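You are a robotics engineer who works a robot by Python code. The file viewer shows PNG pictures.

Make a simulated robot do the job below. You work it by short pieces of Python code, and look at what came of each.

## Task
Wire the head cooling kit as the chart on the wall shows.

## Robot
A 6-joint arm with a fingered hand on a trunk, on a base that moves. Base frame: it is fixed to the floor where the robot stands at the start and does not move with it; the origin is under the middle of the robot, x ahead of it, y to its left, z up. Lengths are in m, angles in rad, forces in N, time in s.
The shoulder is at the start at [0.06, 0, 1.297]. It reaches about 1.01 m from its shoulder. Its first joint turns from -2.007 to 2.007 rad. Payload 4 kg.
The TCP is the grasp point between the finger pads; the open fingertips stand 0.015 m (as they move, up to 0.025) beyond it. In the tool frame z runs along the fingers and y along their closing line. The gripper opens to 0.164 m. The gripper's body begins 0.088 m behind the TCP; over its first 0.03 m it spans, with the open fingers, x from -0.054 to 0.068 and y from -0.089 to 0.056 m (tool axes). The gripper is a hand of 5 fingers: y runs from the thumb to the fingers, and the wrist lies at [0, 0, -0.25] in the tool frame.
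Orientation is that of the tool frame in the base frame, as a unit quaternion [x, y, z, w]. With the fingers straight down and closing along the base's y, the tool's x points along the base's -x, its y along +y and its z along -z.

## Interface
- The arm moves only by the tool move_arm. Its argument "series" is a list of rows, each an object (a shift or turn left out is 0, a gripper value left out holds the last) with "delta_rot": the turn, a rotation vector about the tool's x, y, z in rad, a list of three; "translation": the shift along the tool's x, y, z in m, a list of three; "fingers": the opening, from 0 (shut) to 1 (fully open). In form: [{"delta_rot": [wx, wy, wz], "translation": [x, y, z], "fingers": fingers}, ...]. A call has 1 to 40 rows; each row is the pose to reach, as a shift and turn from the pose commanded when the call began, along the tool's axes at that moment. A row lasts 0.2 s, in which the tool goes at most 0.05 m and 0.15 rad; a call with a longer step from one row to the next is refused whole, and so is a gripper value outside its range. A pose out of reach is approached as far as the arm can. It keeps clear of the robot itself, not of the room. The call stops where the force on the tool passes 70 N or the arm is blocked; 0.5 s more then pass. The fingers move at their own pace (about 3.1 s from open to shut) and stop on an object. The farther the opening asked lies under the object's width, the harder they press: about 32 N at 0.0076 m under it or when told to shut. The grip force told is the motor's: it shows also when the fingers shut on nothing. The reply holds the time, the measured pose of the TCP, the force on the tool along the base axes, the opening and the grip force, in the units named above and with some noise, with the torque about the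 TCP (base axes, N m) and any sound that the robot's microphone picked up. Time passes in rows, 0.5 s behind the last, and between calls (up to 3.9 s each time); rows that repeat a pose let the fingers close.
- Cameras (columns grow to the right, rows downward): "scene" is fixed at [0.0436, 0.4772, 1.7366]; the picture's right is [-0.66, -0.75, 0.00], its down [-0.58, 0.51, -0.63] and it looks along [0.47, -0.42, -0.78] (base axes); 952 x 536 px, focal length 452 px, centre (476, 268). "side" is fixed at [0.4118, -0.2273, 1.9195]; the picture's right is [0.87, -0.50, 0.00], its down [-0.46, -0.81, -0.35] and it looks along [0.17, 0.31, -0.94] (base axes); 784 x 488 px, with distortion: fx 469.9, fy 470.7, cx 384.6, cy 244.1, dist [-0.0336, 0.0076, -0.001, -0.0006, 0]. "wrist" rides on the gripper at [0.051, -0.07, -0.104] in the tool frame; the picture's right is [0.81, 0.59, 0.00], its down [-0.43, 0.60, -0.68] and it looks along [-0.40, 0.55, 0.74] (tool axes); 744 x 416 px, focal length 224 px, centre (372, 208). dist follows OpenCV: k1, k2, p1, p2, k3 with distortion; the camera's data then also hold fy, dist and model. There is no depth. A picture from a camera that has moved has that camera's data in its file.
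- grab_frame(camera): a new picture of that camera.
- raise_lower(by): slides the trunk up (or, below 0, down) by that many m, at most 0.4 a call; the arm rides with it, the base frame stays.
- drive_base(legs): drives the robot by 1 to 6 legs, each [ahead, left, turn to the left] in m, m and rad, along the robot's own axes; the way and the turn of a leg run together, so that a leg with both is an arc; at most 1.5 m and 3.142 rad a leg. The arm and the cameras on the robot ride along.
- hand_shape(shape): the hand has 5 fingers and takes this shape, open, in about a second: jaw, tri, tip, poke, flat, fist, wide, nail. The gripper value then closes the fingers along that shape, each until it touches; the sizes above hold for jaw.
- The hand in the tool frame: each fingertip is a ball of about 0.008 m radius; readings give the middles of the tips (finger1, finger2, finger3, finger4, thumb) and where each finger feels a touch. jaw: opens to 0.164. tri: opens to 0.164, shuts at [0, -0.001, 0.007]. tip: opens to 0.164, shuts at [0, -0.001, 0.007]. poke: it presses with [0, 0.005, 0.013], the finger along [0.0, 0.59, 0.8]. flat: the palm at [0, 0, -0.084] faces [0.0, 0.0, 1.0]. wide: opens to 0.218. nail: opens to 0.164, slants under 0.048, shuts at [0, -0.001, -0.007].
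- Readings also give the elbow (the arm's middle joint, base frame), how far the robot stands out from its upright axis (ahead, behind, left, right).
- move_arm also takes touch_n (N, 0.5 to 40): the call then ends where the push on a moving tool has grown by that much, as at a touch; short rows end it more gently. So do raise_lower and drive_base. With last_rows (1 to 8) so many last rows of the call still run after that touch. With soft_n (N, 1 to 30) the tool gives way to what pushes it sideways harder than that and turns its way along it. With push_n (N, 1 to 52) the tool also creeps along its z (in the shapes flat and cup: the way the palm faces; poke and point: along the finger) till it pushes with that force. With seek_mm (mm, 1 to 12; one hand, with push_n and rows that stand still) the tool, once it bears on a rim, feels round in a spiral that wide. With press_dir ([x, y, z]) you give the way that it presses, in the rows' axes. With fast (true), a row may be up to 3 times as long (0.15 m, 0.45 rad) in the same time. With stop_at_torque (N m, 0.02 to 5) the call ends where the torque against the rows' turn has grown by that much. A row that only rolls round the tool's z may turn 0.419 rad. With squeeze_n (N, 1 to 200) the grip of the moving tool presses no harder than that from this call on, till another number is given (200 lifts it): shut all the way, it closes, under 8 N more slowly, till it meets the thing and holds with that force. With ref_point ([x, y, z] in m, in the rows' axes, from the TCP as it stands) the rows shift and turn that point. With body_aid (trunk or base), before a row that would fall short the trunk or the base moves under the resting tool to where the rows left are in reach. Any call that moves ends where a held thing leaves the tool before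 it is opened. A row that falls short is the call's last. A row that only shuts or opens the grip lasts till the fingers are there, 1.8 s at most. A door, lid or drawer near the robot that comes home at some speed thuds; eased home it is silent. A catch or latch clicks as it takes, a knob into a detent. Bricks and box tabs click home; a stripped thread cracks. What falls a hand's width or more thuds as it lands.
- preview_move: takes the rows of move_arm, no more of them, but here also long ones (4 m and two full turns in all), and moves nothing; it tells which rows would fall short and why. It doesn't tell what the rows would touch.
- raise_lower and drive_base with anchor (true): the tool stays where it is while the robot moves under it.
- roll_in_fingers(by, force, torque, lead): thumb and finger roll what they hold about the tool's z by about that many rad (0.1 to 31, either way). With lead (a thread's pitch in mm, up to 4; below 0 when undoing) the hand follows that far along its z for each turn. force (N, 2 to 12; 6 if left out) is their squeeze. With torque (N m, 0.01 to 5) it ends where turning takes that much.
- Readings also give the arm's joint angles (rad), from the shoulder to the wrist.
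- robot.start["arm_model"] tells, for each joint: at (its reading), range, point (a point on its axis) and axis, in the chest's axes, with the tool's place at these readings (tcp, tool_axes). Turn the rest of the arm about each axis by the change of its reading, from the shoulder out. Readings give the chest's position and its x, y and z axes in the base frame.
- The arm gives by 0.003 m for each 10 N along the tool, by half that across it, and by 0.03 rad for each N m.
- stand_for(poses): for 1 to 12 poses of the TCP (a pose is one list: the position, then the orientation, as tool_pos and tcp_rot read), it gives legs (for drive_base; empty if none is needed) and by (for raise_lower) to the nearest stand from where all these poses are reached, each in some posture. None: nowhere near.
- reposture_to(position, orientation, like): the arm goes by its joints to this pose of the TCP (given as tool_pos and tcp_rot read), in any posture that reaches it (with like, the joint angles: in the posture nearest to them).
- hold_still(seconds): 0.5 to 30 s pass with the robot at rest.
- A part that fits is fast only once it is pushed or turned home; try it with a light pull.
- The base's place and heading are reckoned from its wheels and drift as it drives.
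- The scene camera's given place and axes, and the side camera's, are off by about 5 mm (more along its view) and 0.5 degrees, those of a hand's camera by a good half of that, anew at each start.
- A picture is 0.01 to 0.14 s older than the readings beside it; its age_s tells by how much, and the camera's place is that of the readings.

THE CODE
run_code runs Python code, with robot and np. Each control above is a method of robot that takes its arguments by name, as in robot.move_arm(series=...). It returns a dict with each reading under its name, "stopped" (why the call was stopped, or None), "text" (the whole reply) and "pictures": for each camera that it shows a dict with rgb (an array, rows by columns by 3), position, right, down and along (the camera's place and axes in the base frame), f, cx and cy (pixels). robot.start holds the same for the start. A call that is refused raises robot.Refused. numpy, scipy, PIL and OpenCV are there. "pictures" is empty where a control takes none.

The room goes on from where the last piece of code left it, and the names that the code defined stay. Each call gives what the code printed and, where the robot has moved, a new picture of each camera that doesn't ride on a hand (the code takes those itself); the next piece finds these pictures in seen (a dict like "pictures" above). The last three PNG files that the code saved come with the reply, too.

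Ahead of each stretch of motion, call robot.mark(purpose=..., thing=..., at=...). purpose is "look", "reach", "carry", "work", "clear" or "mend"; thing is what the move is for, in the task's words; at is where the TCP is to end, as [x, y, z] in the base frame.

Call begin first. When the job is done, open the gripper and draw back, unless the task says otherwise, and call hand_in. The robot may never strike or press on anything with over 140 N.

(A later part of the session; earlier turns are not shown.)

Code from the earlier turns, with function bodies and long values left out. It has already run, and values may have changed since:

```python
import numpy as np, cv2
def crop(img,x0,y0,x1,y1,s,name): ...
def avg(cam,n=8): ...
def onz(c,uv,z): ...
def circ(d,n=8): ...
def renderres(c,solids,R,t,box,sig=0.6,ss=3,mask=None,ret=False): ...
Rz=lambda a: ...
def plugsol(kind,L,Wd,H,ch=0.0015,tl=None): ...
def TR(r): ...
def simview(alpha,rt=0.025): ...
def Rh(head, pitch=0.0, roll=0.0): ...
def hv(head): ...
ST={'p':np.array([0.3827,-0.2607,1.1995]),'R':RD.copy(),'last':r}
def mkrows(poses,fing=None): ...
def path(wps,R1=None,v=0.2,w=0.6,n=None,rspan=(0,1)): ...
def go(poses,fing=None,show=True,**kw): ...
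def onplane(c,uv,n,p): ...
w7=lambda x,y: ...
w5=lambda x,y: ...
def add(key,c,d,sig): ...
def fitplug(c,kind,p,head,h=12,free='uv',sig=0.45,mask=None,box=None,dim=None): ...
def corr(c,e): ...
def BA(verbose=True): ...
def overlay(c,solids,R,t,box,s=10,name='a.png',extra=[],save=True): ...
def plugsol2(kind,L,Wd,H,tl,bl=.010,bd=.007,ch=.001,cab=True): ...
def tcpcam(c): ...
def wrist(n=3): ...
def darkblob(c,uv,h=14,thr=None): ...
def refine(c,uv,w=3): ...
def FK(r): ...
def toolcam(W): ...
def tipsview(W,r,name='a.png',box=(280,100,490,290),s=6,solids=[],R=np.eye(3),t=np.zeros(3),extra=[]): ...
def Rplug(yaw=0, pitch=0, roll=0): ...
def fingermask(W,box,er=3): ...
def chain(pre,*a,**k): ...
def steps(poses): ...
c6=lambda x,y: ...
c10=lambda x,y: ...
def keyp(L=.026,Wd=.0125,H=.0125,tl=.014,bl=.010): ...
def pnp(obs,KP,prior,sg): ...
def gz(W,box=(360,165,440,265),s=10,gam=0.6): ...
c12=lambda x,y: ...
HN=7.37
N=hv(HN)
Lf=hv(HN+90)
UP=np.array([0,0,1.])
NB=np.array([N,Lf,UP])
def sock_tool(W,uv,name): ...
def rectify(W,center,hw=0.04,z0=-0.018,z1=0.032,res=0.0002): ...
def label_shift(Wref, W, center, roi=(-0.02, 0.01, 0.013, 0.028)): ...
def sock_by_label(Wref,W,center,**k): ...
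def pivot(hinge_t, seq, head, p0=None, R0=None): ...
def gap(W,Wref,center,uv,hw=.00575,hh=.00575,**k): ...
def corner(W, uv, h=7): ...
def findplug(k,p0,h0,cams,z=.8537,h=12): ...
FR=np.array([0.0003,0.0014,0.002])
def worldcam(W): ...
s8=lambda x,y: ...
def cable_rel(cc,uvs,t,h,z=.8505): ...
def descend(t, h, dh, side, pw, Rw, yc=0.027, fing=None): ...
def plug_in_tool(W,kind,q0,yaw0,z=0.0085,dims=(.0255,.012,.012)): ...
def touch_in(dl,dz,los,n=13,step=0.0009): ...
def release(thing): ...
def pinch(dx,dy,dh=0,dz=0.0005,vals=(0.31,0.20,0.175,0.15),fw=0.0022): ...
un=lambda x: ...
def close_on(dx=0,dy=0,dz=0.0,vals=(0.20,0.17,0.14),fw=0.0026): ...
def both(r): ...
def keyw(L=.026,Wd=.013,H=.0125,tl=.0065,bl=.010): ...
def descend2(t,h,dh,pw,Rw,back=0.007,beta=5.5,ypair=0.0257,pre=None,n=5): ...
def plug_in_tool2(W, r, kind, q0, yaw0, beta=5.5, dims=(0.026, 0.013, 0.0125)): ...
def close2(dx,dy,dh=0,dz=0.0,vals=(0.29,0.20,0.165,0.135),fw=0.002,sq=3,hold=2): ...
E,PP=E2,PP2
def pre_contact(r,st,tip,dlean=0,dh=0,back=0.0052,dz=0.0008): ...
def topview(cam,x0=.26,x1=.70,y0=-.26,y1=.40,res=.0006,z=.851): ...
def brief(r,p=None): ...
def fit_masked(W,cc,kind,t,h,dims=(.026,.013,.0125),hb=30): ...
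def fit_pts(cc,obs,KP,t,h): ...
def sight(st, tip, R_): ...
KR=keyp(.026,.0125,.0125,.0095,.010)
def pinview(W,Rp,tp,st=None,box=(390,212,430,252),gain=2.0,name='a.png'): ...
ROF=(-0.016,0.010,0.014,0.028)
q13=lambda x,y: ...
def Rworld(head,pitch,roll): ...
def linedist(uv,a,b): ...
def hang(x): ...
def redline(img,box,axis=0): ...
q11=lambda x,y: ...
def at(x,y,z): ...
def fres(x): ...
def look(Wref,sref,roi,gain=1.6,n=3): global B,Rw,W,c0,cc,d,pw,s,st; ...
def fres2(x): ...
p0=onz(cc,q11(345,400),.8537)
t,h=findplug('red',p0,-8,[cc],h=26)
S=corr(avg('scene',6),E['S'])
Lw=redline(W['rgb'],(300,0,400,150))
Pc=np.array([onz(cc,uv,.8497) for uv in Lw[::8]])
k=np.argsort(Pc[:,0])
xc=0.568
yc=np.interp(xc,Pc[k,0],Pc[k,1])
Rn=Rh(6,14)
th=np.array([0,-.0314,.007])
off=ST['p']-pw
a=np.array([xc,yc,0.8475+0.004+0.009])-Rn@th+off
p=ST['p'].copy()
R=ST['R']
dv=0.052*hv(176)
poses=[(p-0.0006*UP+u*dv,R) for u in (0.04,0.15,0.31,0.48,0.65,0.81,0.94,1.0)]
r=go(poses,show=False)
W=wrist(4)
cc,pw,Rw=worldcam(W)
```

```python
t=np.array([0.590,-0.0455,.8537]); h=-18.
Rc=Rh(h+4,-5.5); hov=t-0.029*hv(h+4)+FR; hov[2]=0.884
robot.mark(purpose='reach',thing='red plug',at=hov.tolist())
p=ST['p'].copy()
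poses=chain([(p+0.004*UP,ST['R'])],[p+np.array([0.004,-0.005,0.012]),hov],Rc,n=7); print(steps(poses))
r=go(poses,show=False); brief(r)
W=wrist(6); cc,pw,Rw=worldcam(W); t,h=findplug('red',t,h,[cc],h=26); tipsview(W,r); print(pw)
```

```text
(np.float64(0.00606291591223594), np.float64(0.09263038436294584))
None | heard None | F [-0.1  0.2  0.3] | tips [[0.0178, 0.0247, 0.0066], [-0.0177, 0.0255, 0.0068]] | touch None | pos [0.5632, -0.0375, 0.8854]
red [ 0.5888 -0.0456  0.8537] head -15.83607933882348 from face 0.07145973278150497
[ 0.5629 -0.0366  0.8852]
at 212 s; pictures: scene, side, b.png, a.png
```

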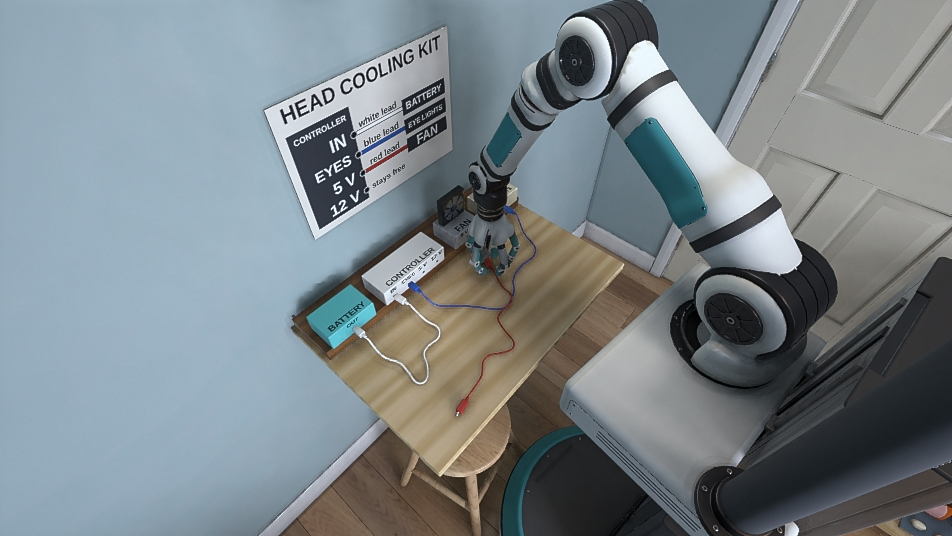

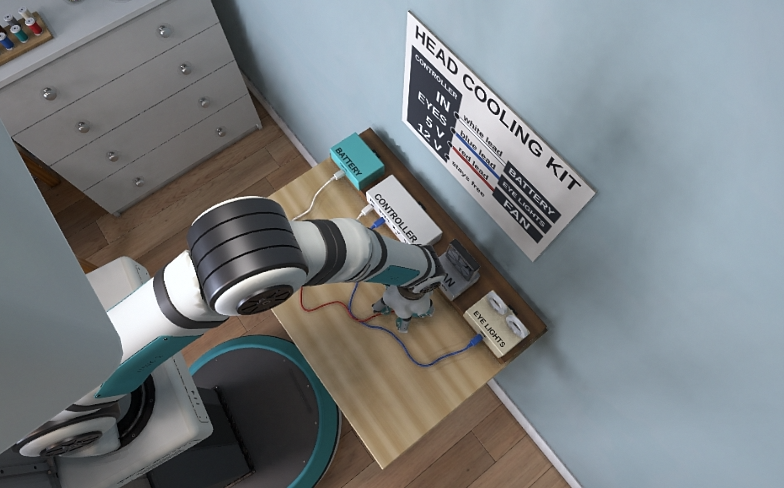

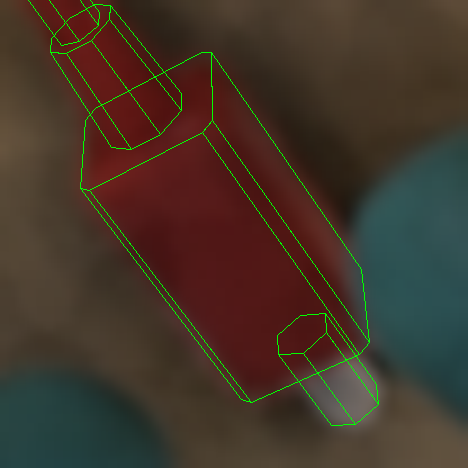

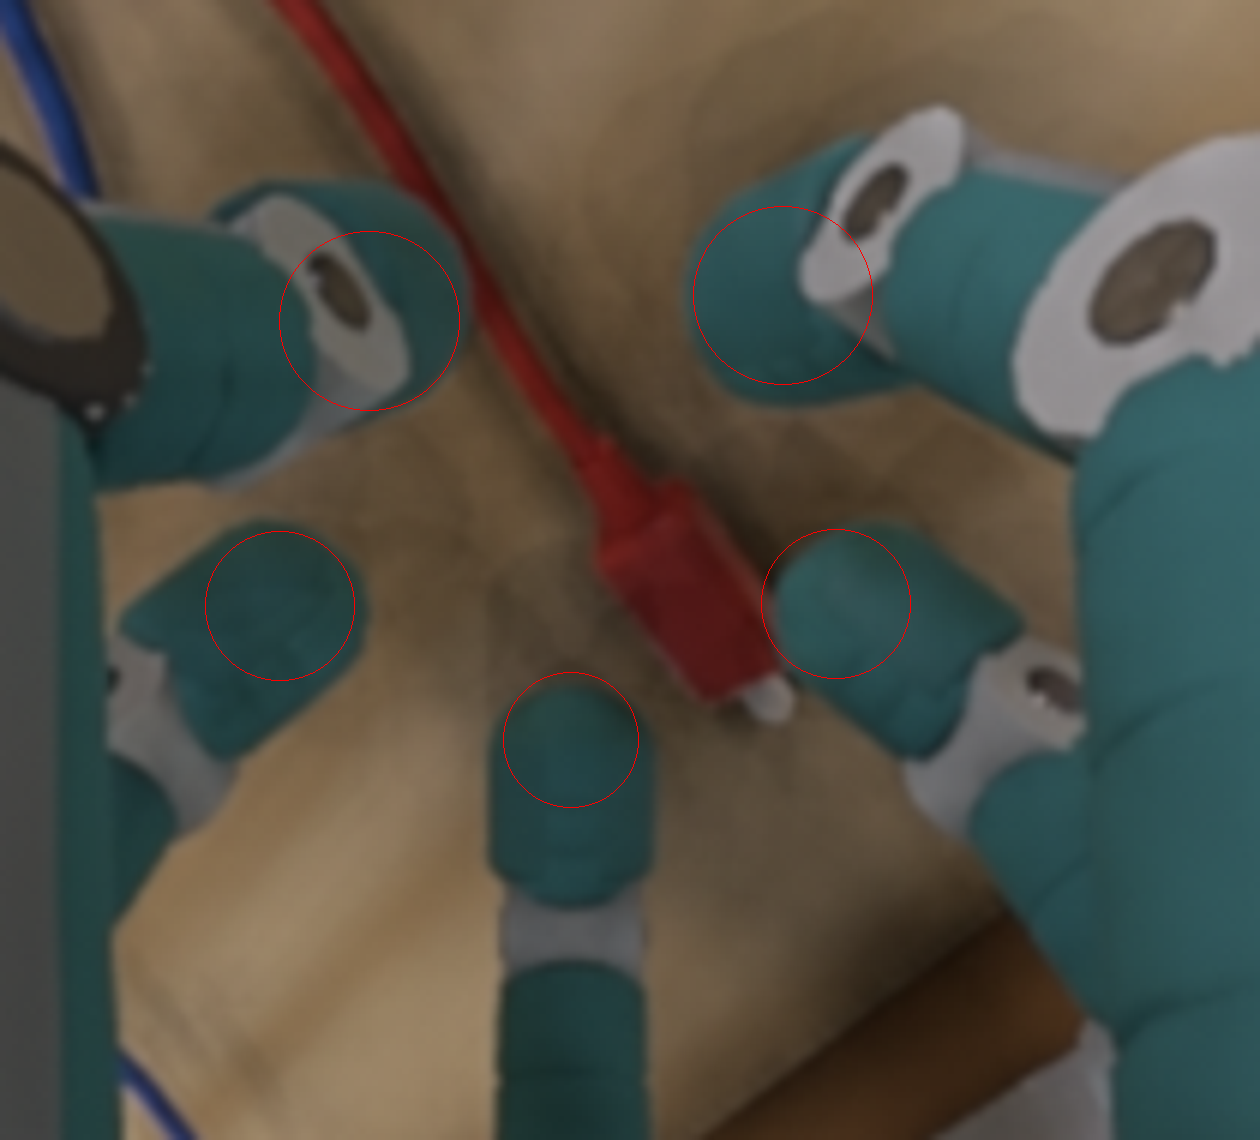

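```python
poses,T=descend2(t,h,4,pw,Rw,back=0.008,n=4)
a=poses[3][0]; Rc=poses[-1][1]; poses=path([a+0.009*UP,a+0.004*UP],Rc,n=4,rspan=(0,.7))+[(a+(0.003-0.001*i)*UP,Rc) for i in range(11)]
print(a); r=go(poses,touch_n=2.0,show=False); brief(r)
W=wrist(6); cc,pw,Rw=worldcam(W); print(pw); u=plug_in_tool2(W,r,'red',np.array([0,.027]),-4,dims=(.026,.0125,.0125))
```

```text
[ 0.5618 -0.04    0.8672]
stopped in row 11: the force on the tool changed by as much as was asked; the commanded pose now lies on the row's line, as far along as the tool got | heard None | F [-1.   0.3  0.9] | tips [[0.0178, 0.0247, 0.0066], [-0.0176, 0.0246, 0.0062]] | touch [None, [0.0127, 0.0262, 0.0155], None, None, None] | pos [0.5631, -0.0413, 0.8691]
[ 0.5627 -0.0397  0.8685]
plug in tool [0.0017 0.0255 0.0087] yaw -4.232715057674065
at 214 s; pictures: scene, side, a.png
```

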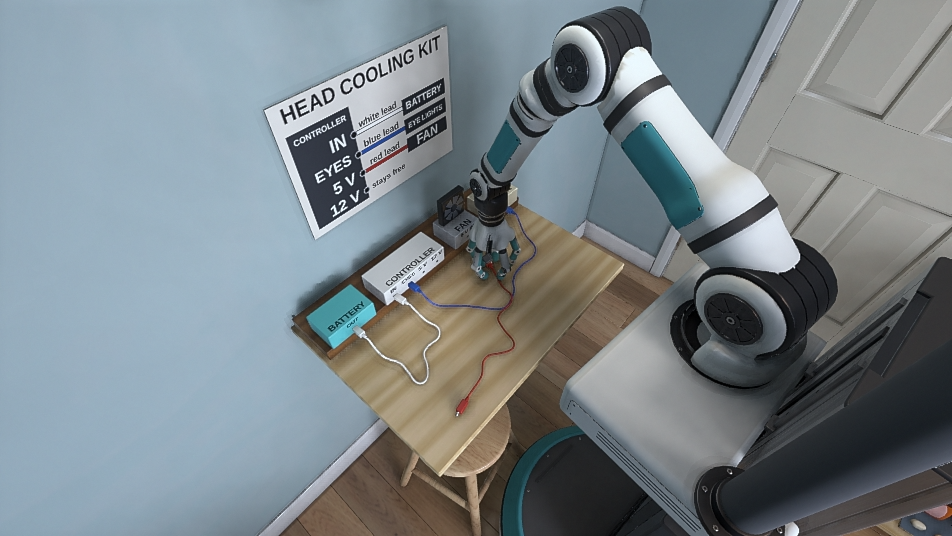

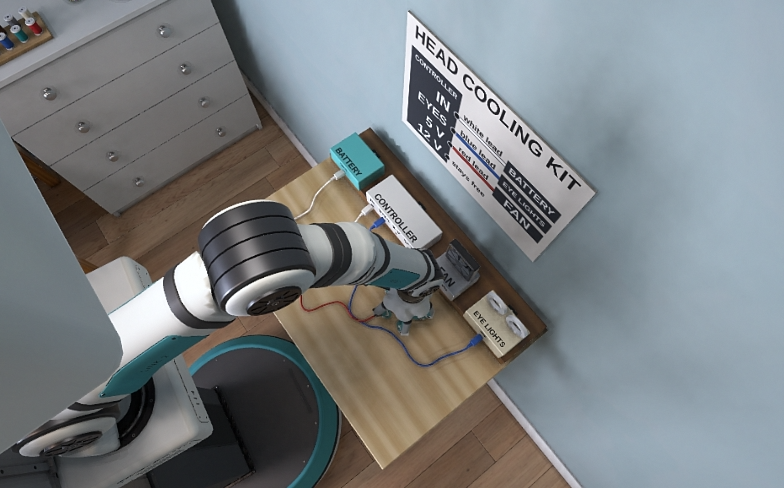

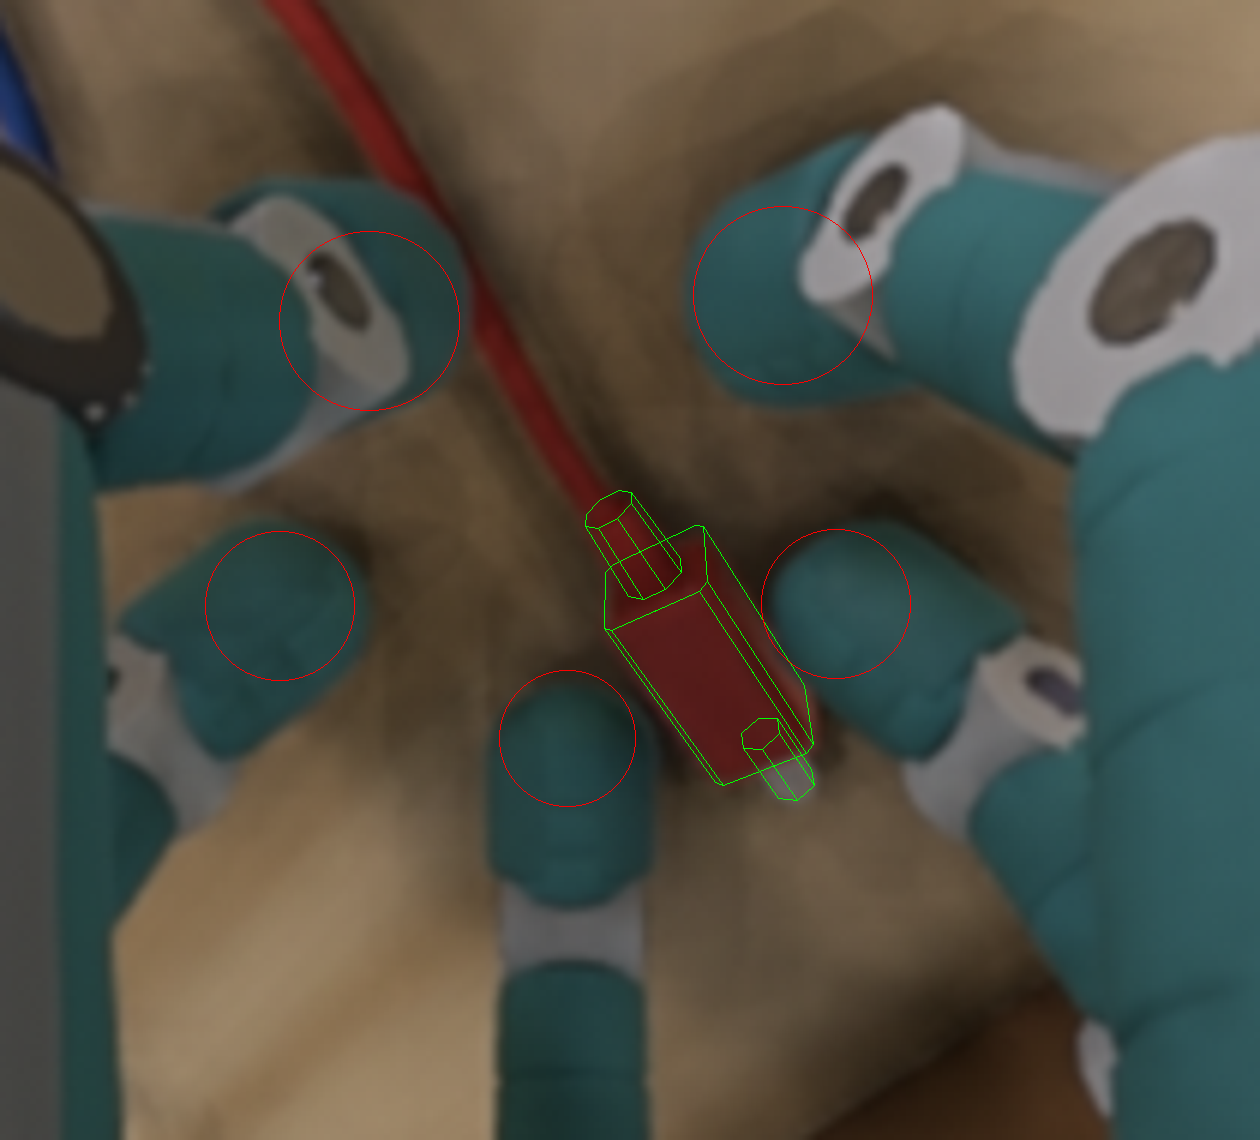

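```python
def close3(dx,dy,dh,f0,press=0.003,fw=0.002,sq=3):
    p=ST['p'].copy(); R0=ST['R']; R=Rz(np.radians(dh))@R0; X=R[:,0]; Y=R[:,1]*[1,1,0]; Y/=np.linalg.norm(Y)
    hg=np.array([0,.02,.007]); a=p+R0@hg-R@hg+dx*X+dy*Y; e=a+fw*Y-0.0008*UP
    poses=[(a+0.0003*UP,R),(a,R),(a+0.5*fw*Y-0.0004*UP,R),(e,R),(e,R)]+[(e-press*k*UP,R) for k in (.4,.75,1)]
    return go(poses,[f0,.20,.165]+[.135]*5,squeeze_n=sq,show=False)
r=close3(0.0015,0.0,-1,0.287); brief(r); print(r['fingertips'],r['width'],r['finger_force'])
W=wrist(4); gz(W,s=12,gam=.6).save('w.png')
```

```text
None | heard None | F [-0.2  0.4  3. ] | tips [[0.0131, 0.0146, 0.0047], [-0.0129, 0.0165, 0.0052]] | touch [None, [0.007, 0.0152, 0.0057], [-0.0067, 0.0162, 0.0054], None, None] | pos [0.5666, -0.0384, 0.8668]
[[0.017, -0.0051, 0.0045], [0.0131, 0.0146, 0.0047], [-0.0129, 0.0165, 0.0052], [-0.0161, -0.0049, 0.0047], [0.0001, -0.022, 0.006]] 0.0301 3.2
at 217 s; pictures: scene, side, w.png
```

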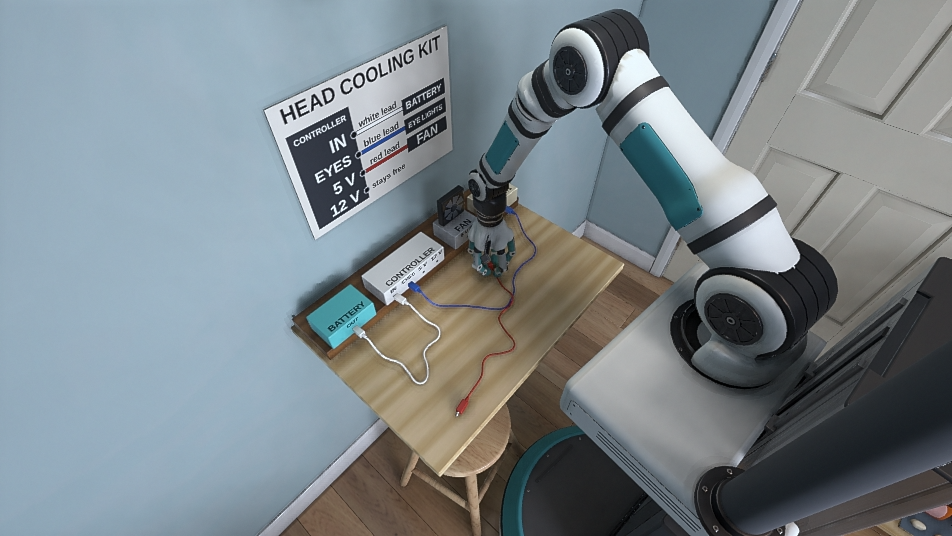

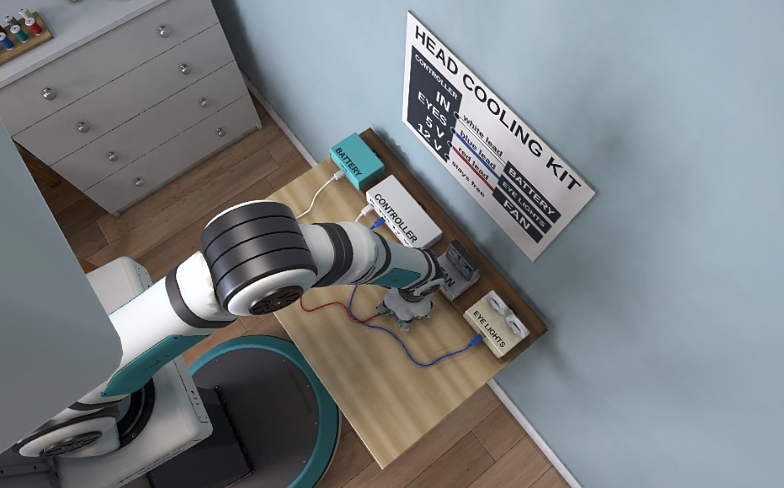

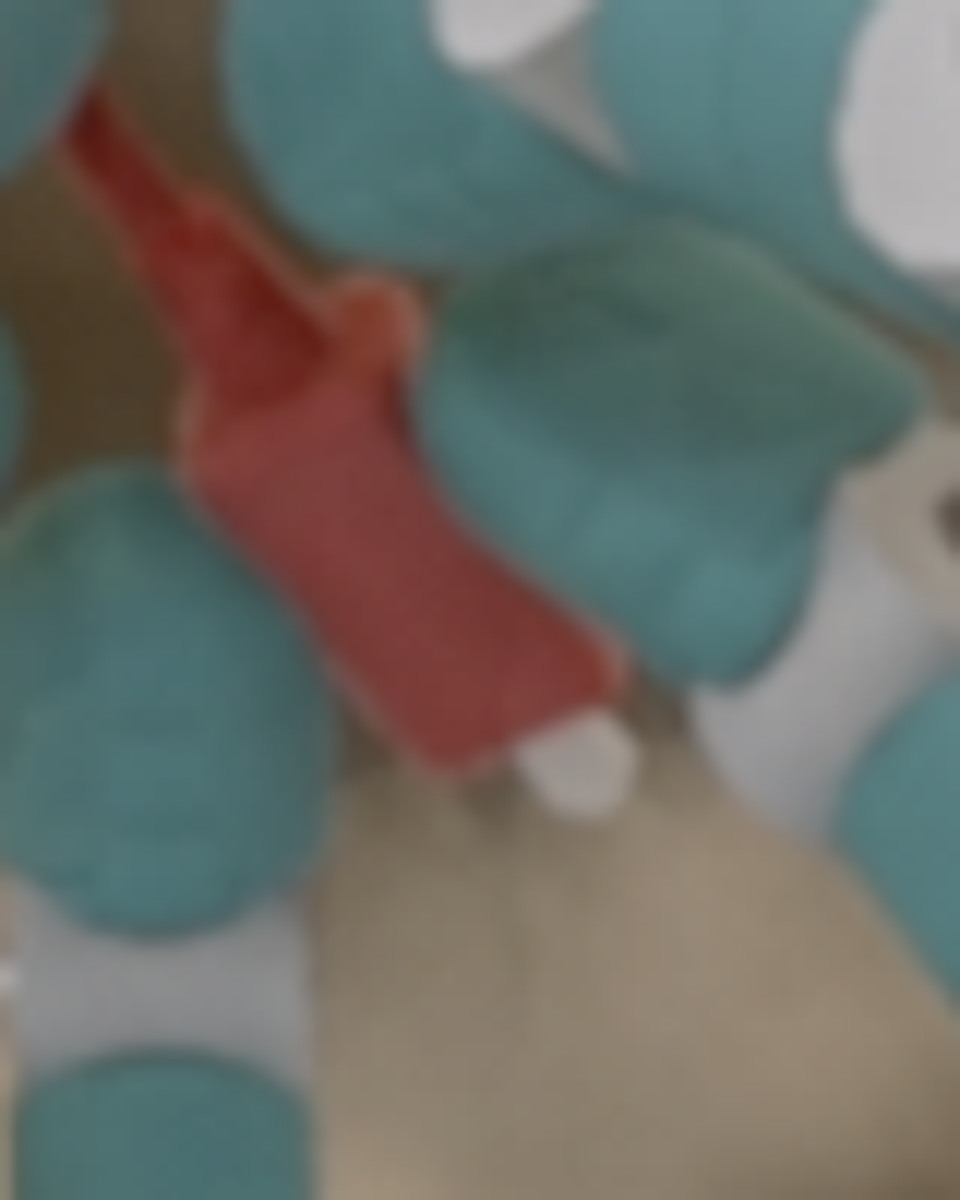

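```python
p=ST['p'].copy(); R=ST['R']
Rg=Rh(HN+2,8.5); tipg=np.array([0,.045,.006])
goalF=PP['sFAN']-0.014*N+0.005*Lf+0.002*UP-Rg@tipg+FR
robot.mark(purpose='carry',thing='red plug to the FAN',at=goalF.tolist())
r=go([(p+z*UP,R) for z in (0.003,0.006,0.008,0.0095,0.0105,0.0115,0.012)],squeeze_n=5,show=False); brief(r); print(r['fingertips'],r['width'],r['finger_force'])
W=wrist(2); gz(W,s=12,gam=.6).save('w.png')
```

```text
None | heard None | F [ 0.6  0.2 -0.2] | tips [[0.013, 0.0183, 0.008], [-0.0125, 0.0181, 0.0079]] | touch [None, [0.0064, 0.017, 0.0082], [-0.0066, 0.0182, 0.0084], None, None] | pos [0.5659, -0.0397, 0.8767]
[[0.018, -0.0063, 0.0068], [0.013, 0.0183, 0.008], [-0.0125, 0.0181, 0.0079], [-0.0182, -0.0065, 0.0059], [-0.0003, -0.0191, 0.0069]] 0.0223 0.0
at 220 s; pictures: scene, side, w.png
```

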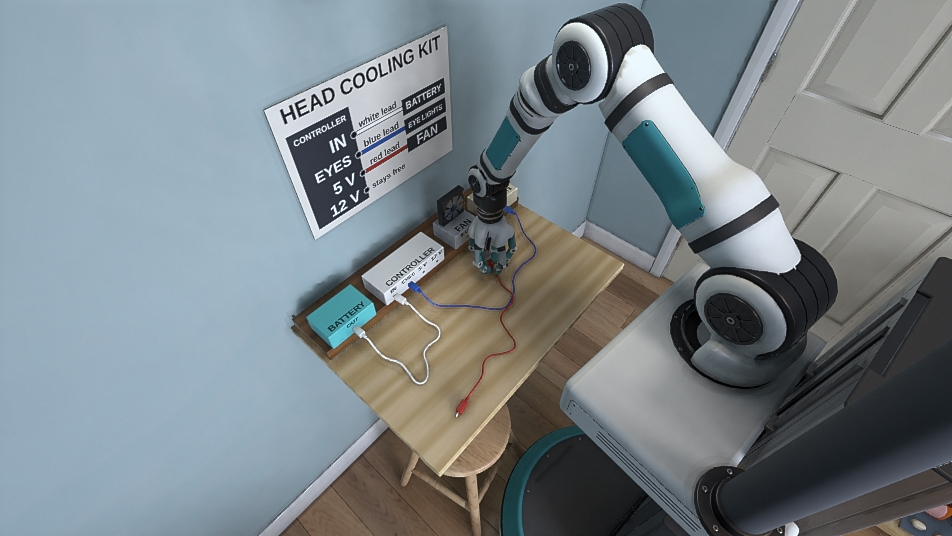

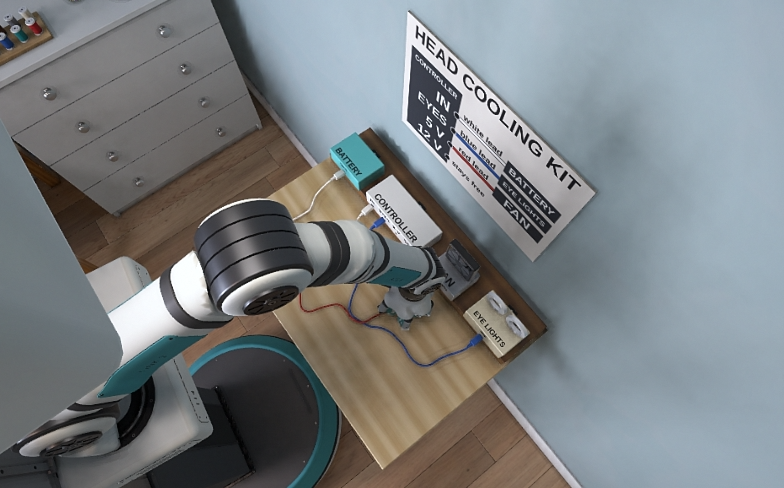

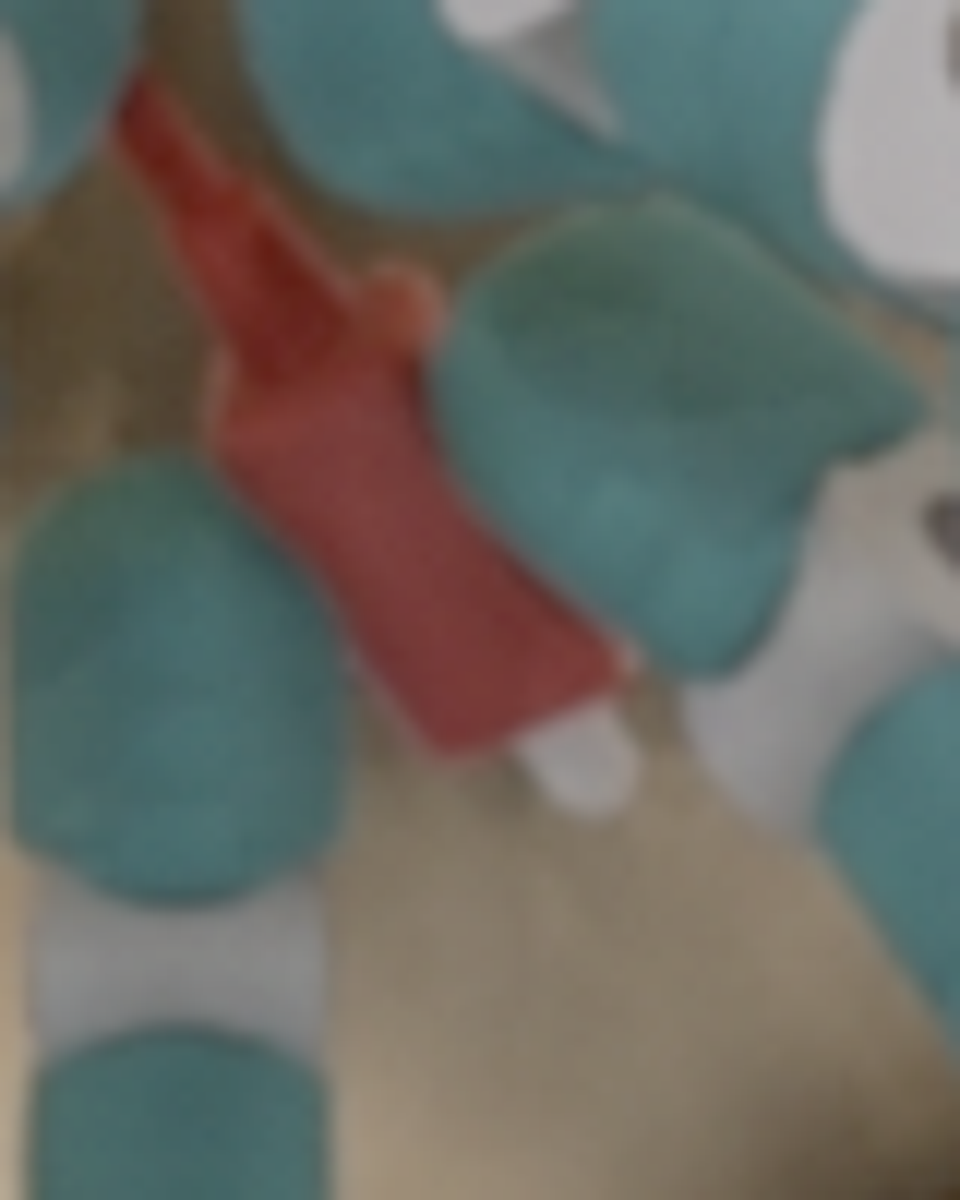

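```python
p=ST['p'].copy()
poses=path([p+np.array([0.004,0,0.014]),goalF-0.012*N+0.001*UP,goalF],Rg,n=8,rspan=(0,.8)); print(steps(poses))
r=go(poses,show=False); brief(r); print(r['width'],r['finger_force'])
W=wrist(10); WF2=W; gz(W,s=12,gam=.6).save('w.png')
```

```text
(np.float64(0.009123110779652477), np.float64(0.09528031647806935))
None | heard None | F [-1.   1.3  0.9] | tips [[0.0128, 0.0149, 0.007], [-0.0134, 0.0145, 0.0057]] | touch [None, [0.0067, 0.0149, 0.0071], [-0.007, 0.0152, 0.0058], None, None] | pos [0.6011, -0.0414, 0.8969]
0.0228 0.0
at 222 s; pictures: scene, side, w.png
```

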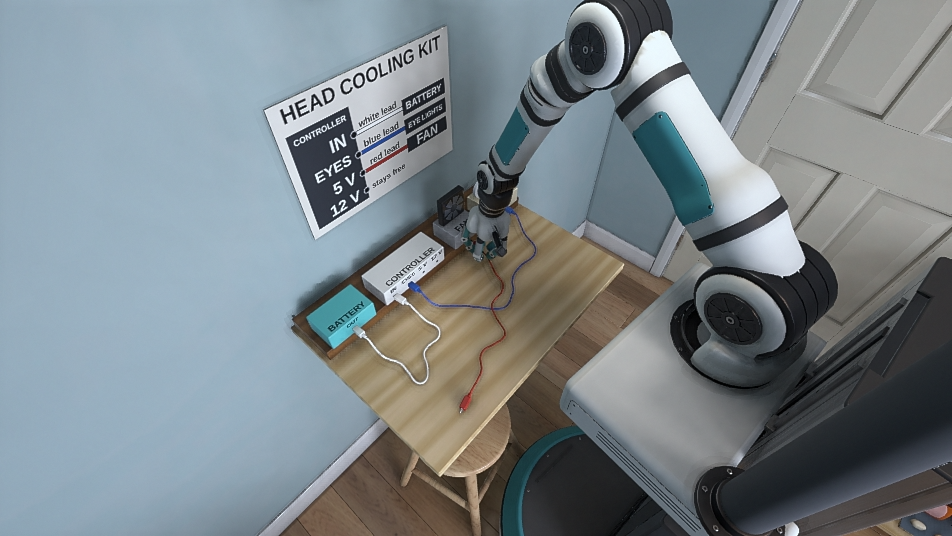

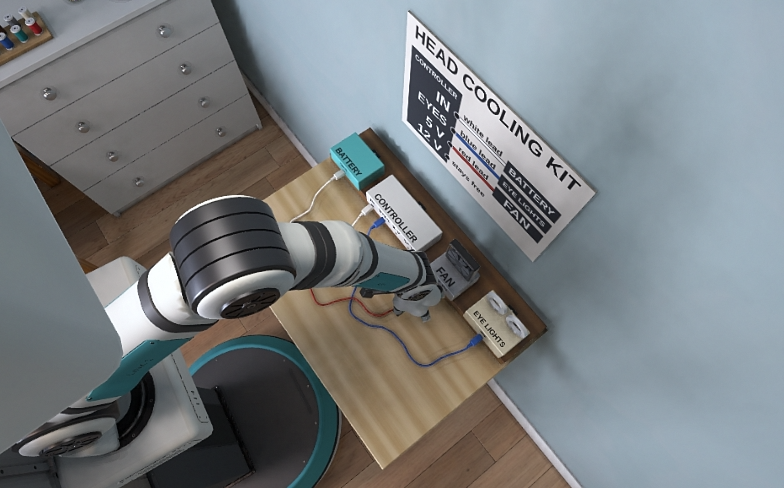

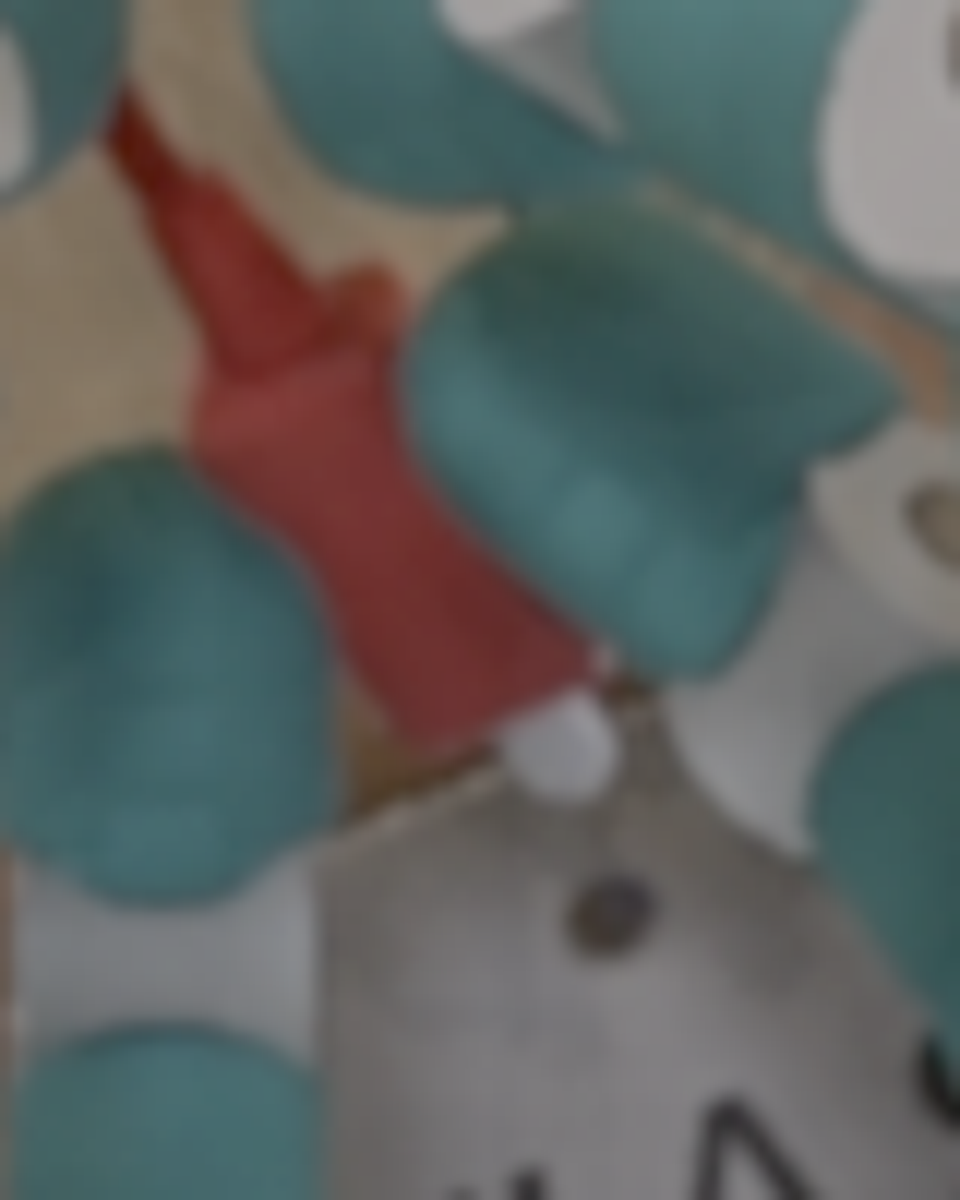

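```python
o={'ftf':(c12(422,752),.4),'rtf':(c12(195,440),.5),'rbn':(c12(383,267),.6),'boot':(c12(178,195),.8),'tip':(c12(572,766),.5)}
Rp,tp=pnp(o,KR,np.array([0,8.5,0,5,0]),np.array([.6,1.5,4,8,4]))
tip=Rp@KR['tip']+tp; R_=TR(r)[1]; ax=R_@Rp[:,0]
st,swF2=sock_tool(W,c12(611,915),'sFAN'); print(st,NB@(swF2-PP['sFAN']))
print('world pitch',np.degrees(np.arcsin(ax[2])),'head',np.degrees(np.arctan2(ax[1],ax[0])),'socket-tip',NB@R_@(st-tip)*1e3,'lean',np.degrees(np.arcsin(R_[2,1])))
pinview(W,Rp,tp,st,name='b.png')
hd=np.degrees(np.arctan2(ax[1],ax[0]))
goal,Rg,los=pre_contact(r,st,tip,dlean=0,dh=float(np.clip(HN-hd,-2,2)),back=0.0058,dz=0.0006); goal+=0.0005*Lf
robot.mark(purpose='carry',thing='red plug into the FAN',at=goal.tolist())
r=go(path([goal],Rg,n=4),show=False); brief(r)
W=wrist(8); st,d,s=sock_by_label(WF2,W,swF2,roi=ROF); R_=TR(r)[1]; print(st,d,s); sg=sight(st,tip,R_)
pinview(W,Rp,tp,st); c0=swF2+NB.T@d; B=rectify(W,c0,hw=.015,z0=-.01,z1=.03,res=.00005)
```

```text
c mm [-0.5796 22.8611 10.4353] ypr [-3.5274  7.9603 -0.6248] sd [0.4279 0.7913 0.9299 0.6799 1.1972 2.1362] tip [-0.002   0.0451  0.0073] res [-0.9  0.6 -0.1  1.1 -0.5 -2.8  1.2  0.5  1.   0.3 -0.3  1.3 -0.9  0.4 -0.2]
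[-0.0066  0.0573  0.006 ] [-0.     -0.      0.0021]
world pitch 15.51087927767932 head 5.203455565271669 socket-tip [12.0036 -4.3608  2.8912] lean 7.574478975276194
None | heard None | F [-0.  -0.3 -0.1] | tips [[0.011, 0.0168, 0.0062], [-0.0121, 0.016, 0.0066]] | touch [None, [0.0067, 0.015, 0.0072], [-0.0067, 0.0153, 0.0069], None, None] | pos [0.6087, -0.0439, 0.9037]
[-0.0047  0.051   0.012 ] [-0.      0.0002 -0.001 ] 0.9708926
gap 6.6  tip is left 0.3 up -0.9
at 223 s; pictures: scene, side, b.png, a.png
```

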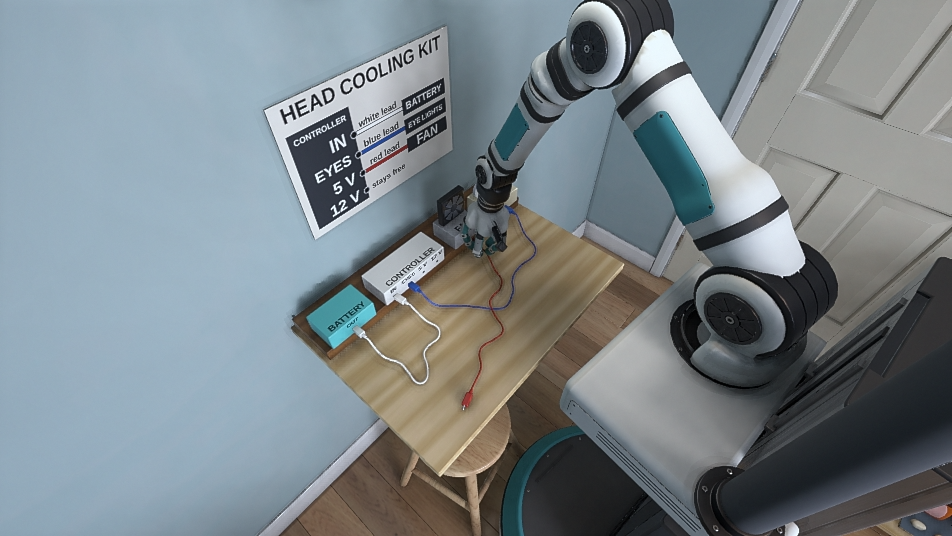

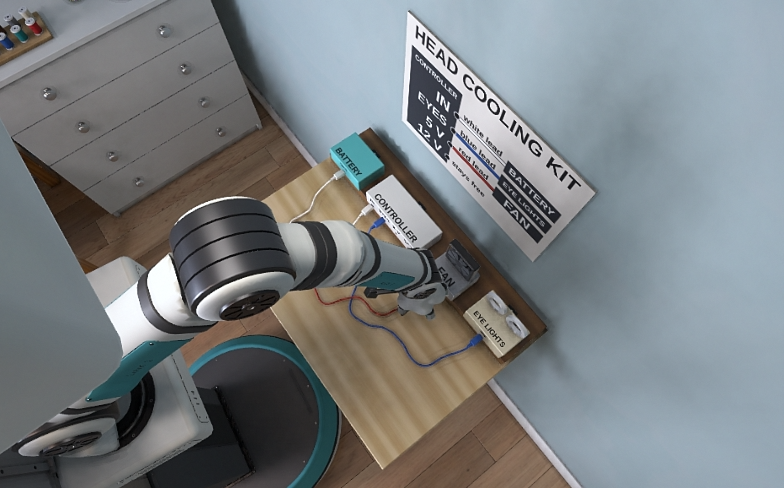

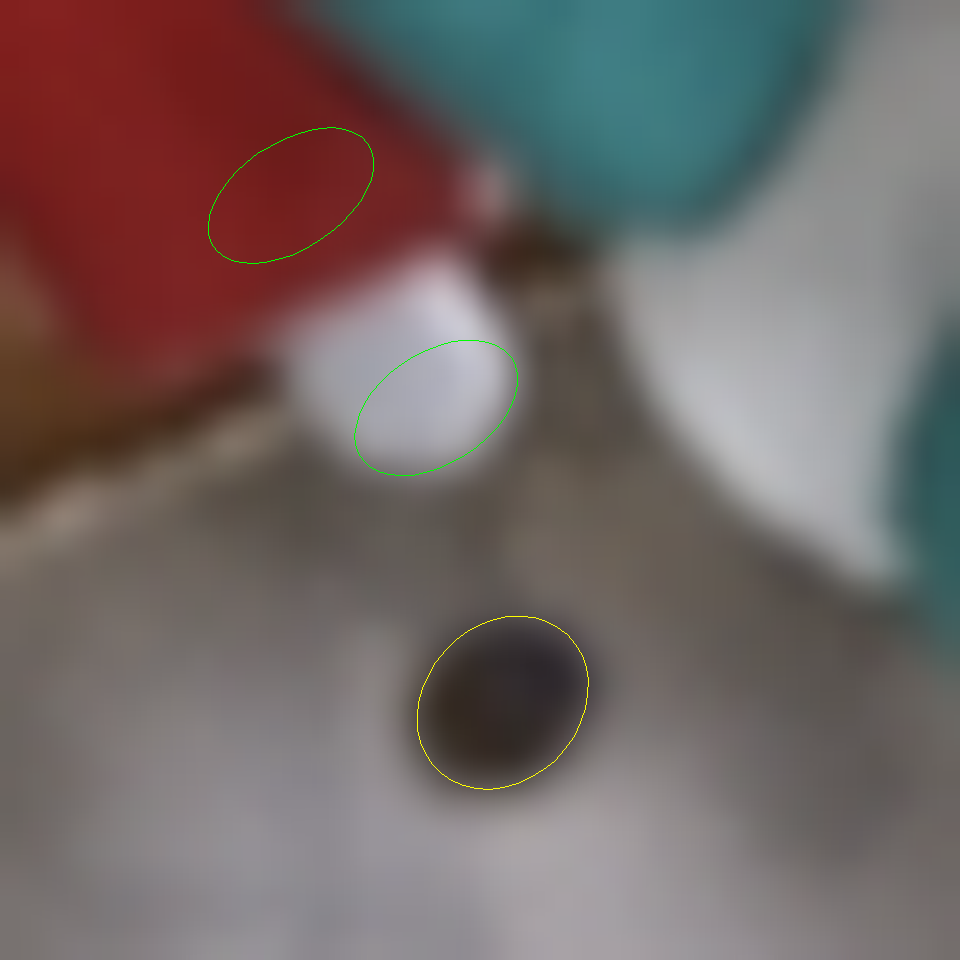

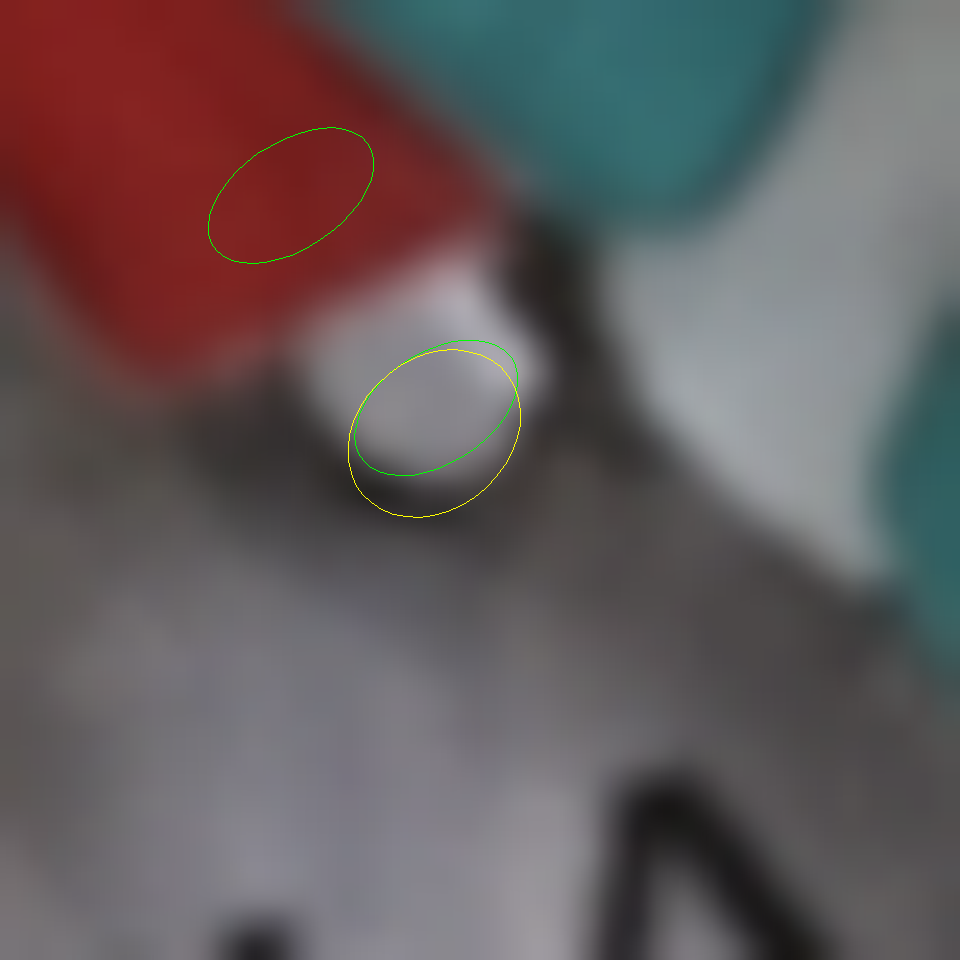

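```python
tip=tip+np.array([.0007,0.0002,0]); tp=tp+np.array([.0007,0.0002,0]); m0=TR(r)[0]
r=touch_in(-0.0008,0.0007,los,n=13); print('moved',NB@(TR(r)[0]-m0)*1e3)
look(WF2,swF2,(-0.016,0.008,0.014,0.028),2.2,n=8); sight(st,tip,TR(r)[1]); pinview(W,Rp,tp,st)
```

```text
time_s: 226.0
tool_pos: [0.6161, -0.0459, 0.8996]
tcp_rot: [0.636, 0.769, 0.05, 0.04]
force: [-1.4, -0.3, -0.1]
torque: [0.0, 0.0, -0.04]
width: 0.0227
finger_force: 0.0
shape: jaw
fingertips: [[0.018, -0.0063, 0.0068], [0.0122, 0.015, 0.0059], [-0.0116, 0.0148, 0.0066], [-0.0182, -0.0065, 0.0059], [-0.0003, -0.0191, 0.0069]]
touch: [-, [0.0067, 0.0142, 0.0068], [-0.0072, 0.0163, 0.0062], -, -]
joint angles: [0.101, 0.897, 0.0, 1.751, 0.106, 0.37, -0.384]
elbow: [0.3573, -0.0312, 1.4861]
joints allow a turn about the tool's z of: [3.316, -2.618]
trunk travel left (down, up): [-0.825, 0.165]
robot x, y, heading: [0.0018, -0.0023, -0.0]
stands out: [0.672, 0.308, 0.308, 0.308]
chest position: [0.0024, 0.0019, 1.2975]
chest axes: [[1.0, 0.0, -0.0018], [0.0, 1.0, -0.0006], [0.0018, 0.0006, 1.0]]
stopped in row 13: the force on the tool changed by as much as was asked; the commanded pose now lies on the row's line, as far along as the tool got
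cmd err mm [-2.7133  1.3417 -0.2932] rot err deg [-0.106   1.1596 -0.5459]
moved [ 7.0823 -2.9327 -4.1   ]
socket in tool [-0.0014  0.0441  0.0071] [-0.      0.0002 -0.0006] 0.98 [577.2347 757.9621] pinch->socket [29.1002  0.0031  2.8848] lean 7.3
gap -1.2  tip is left 0.7 up 0.8
at 226 s; pictures: scene, side, w.png, b.png, a.png
```

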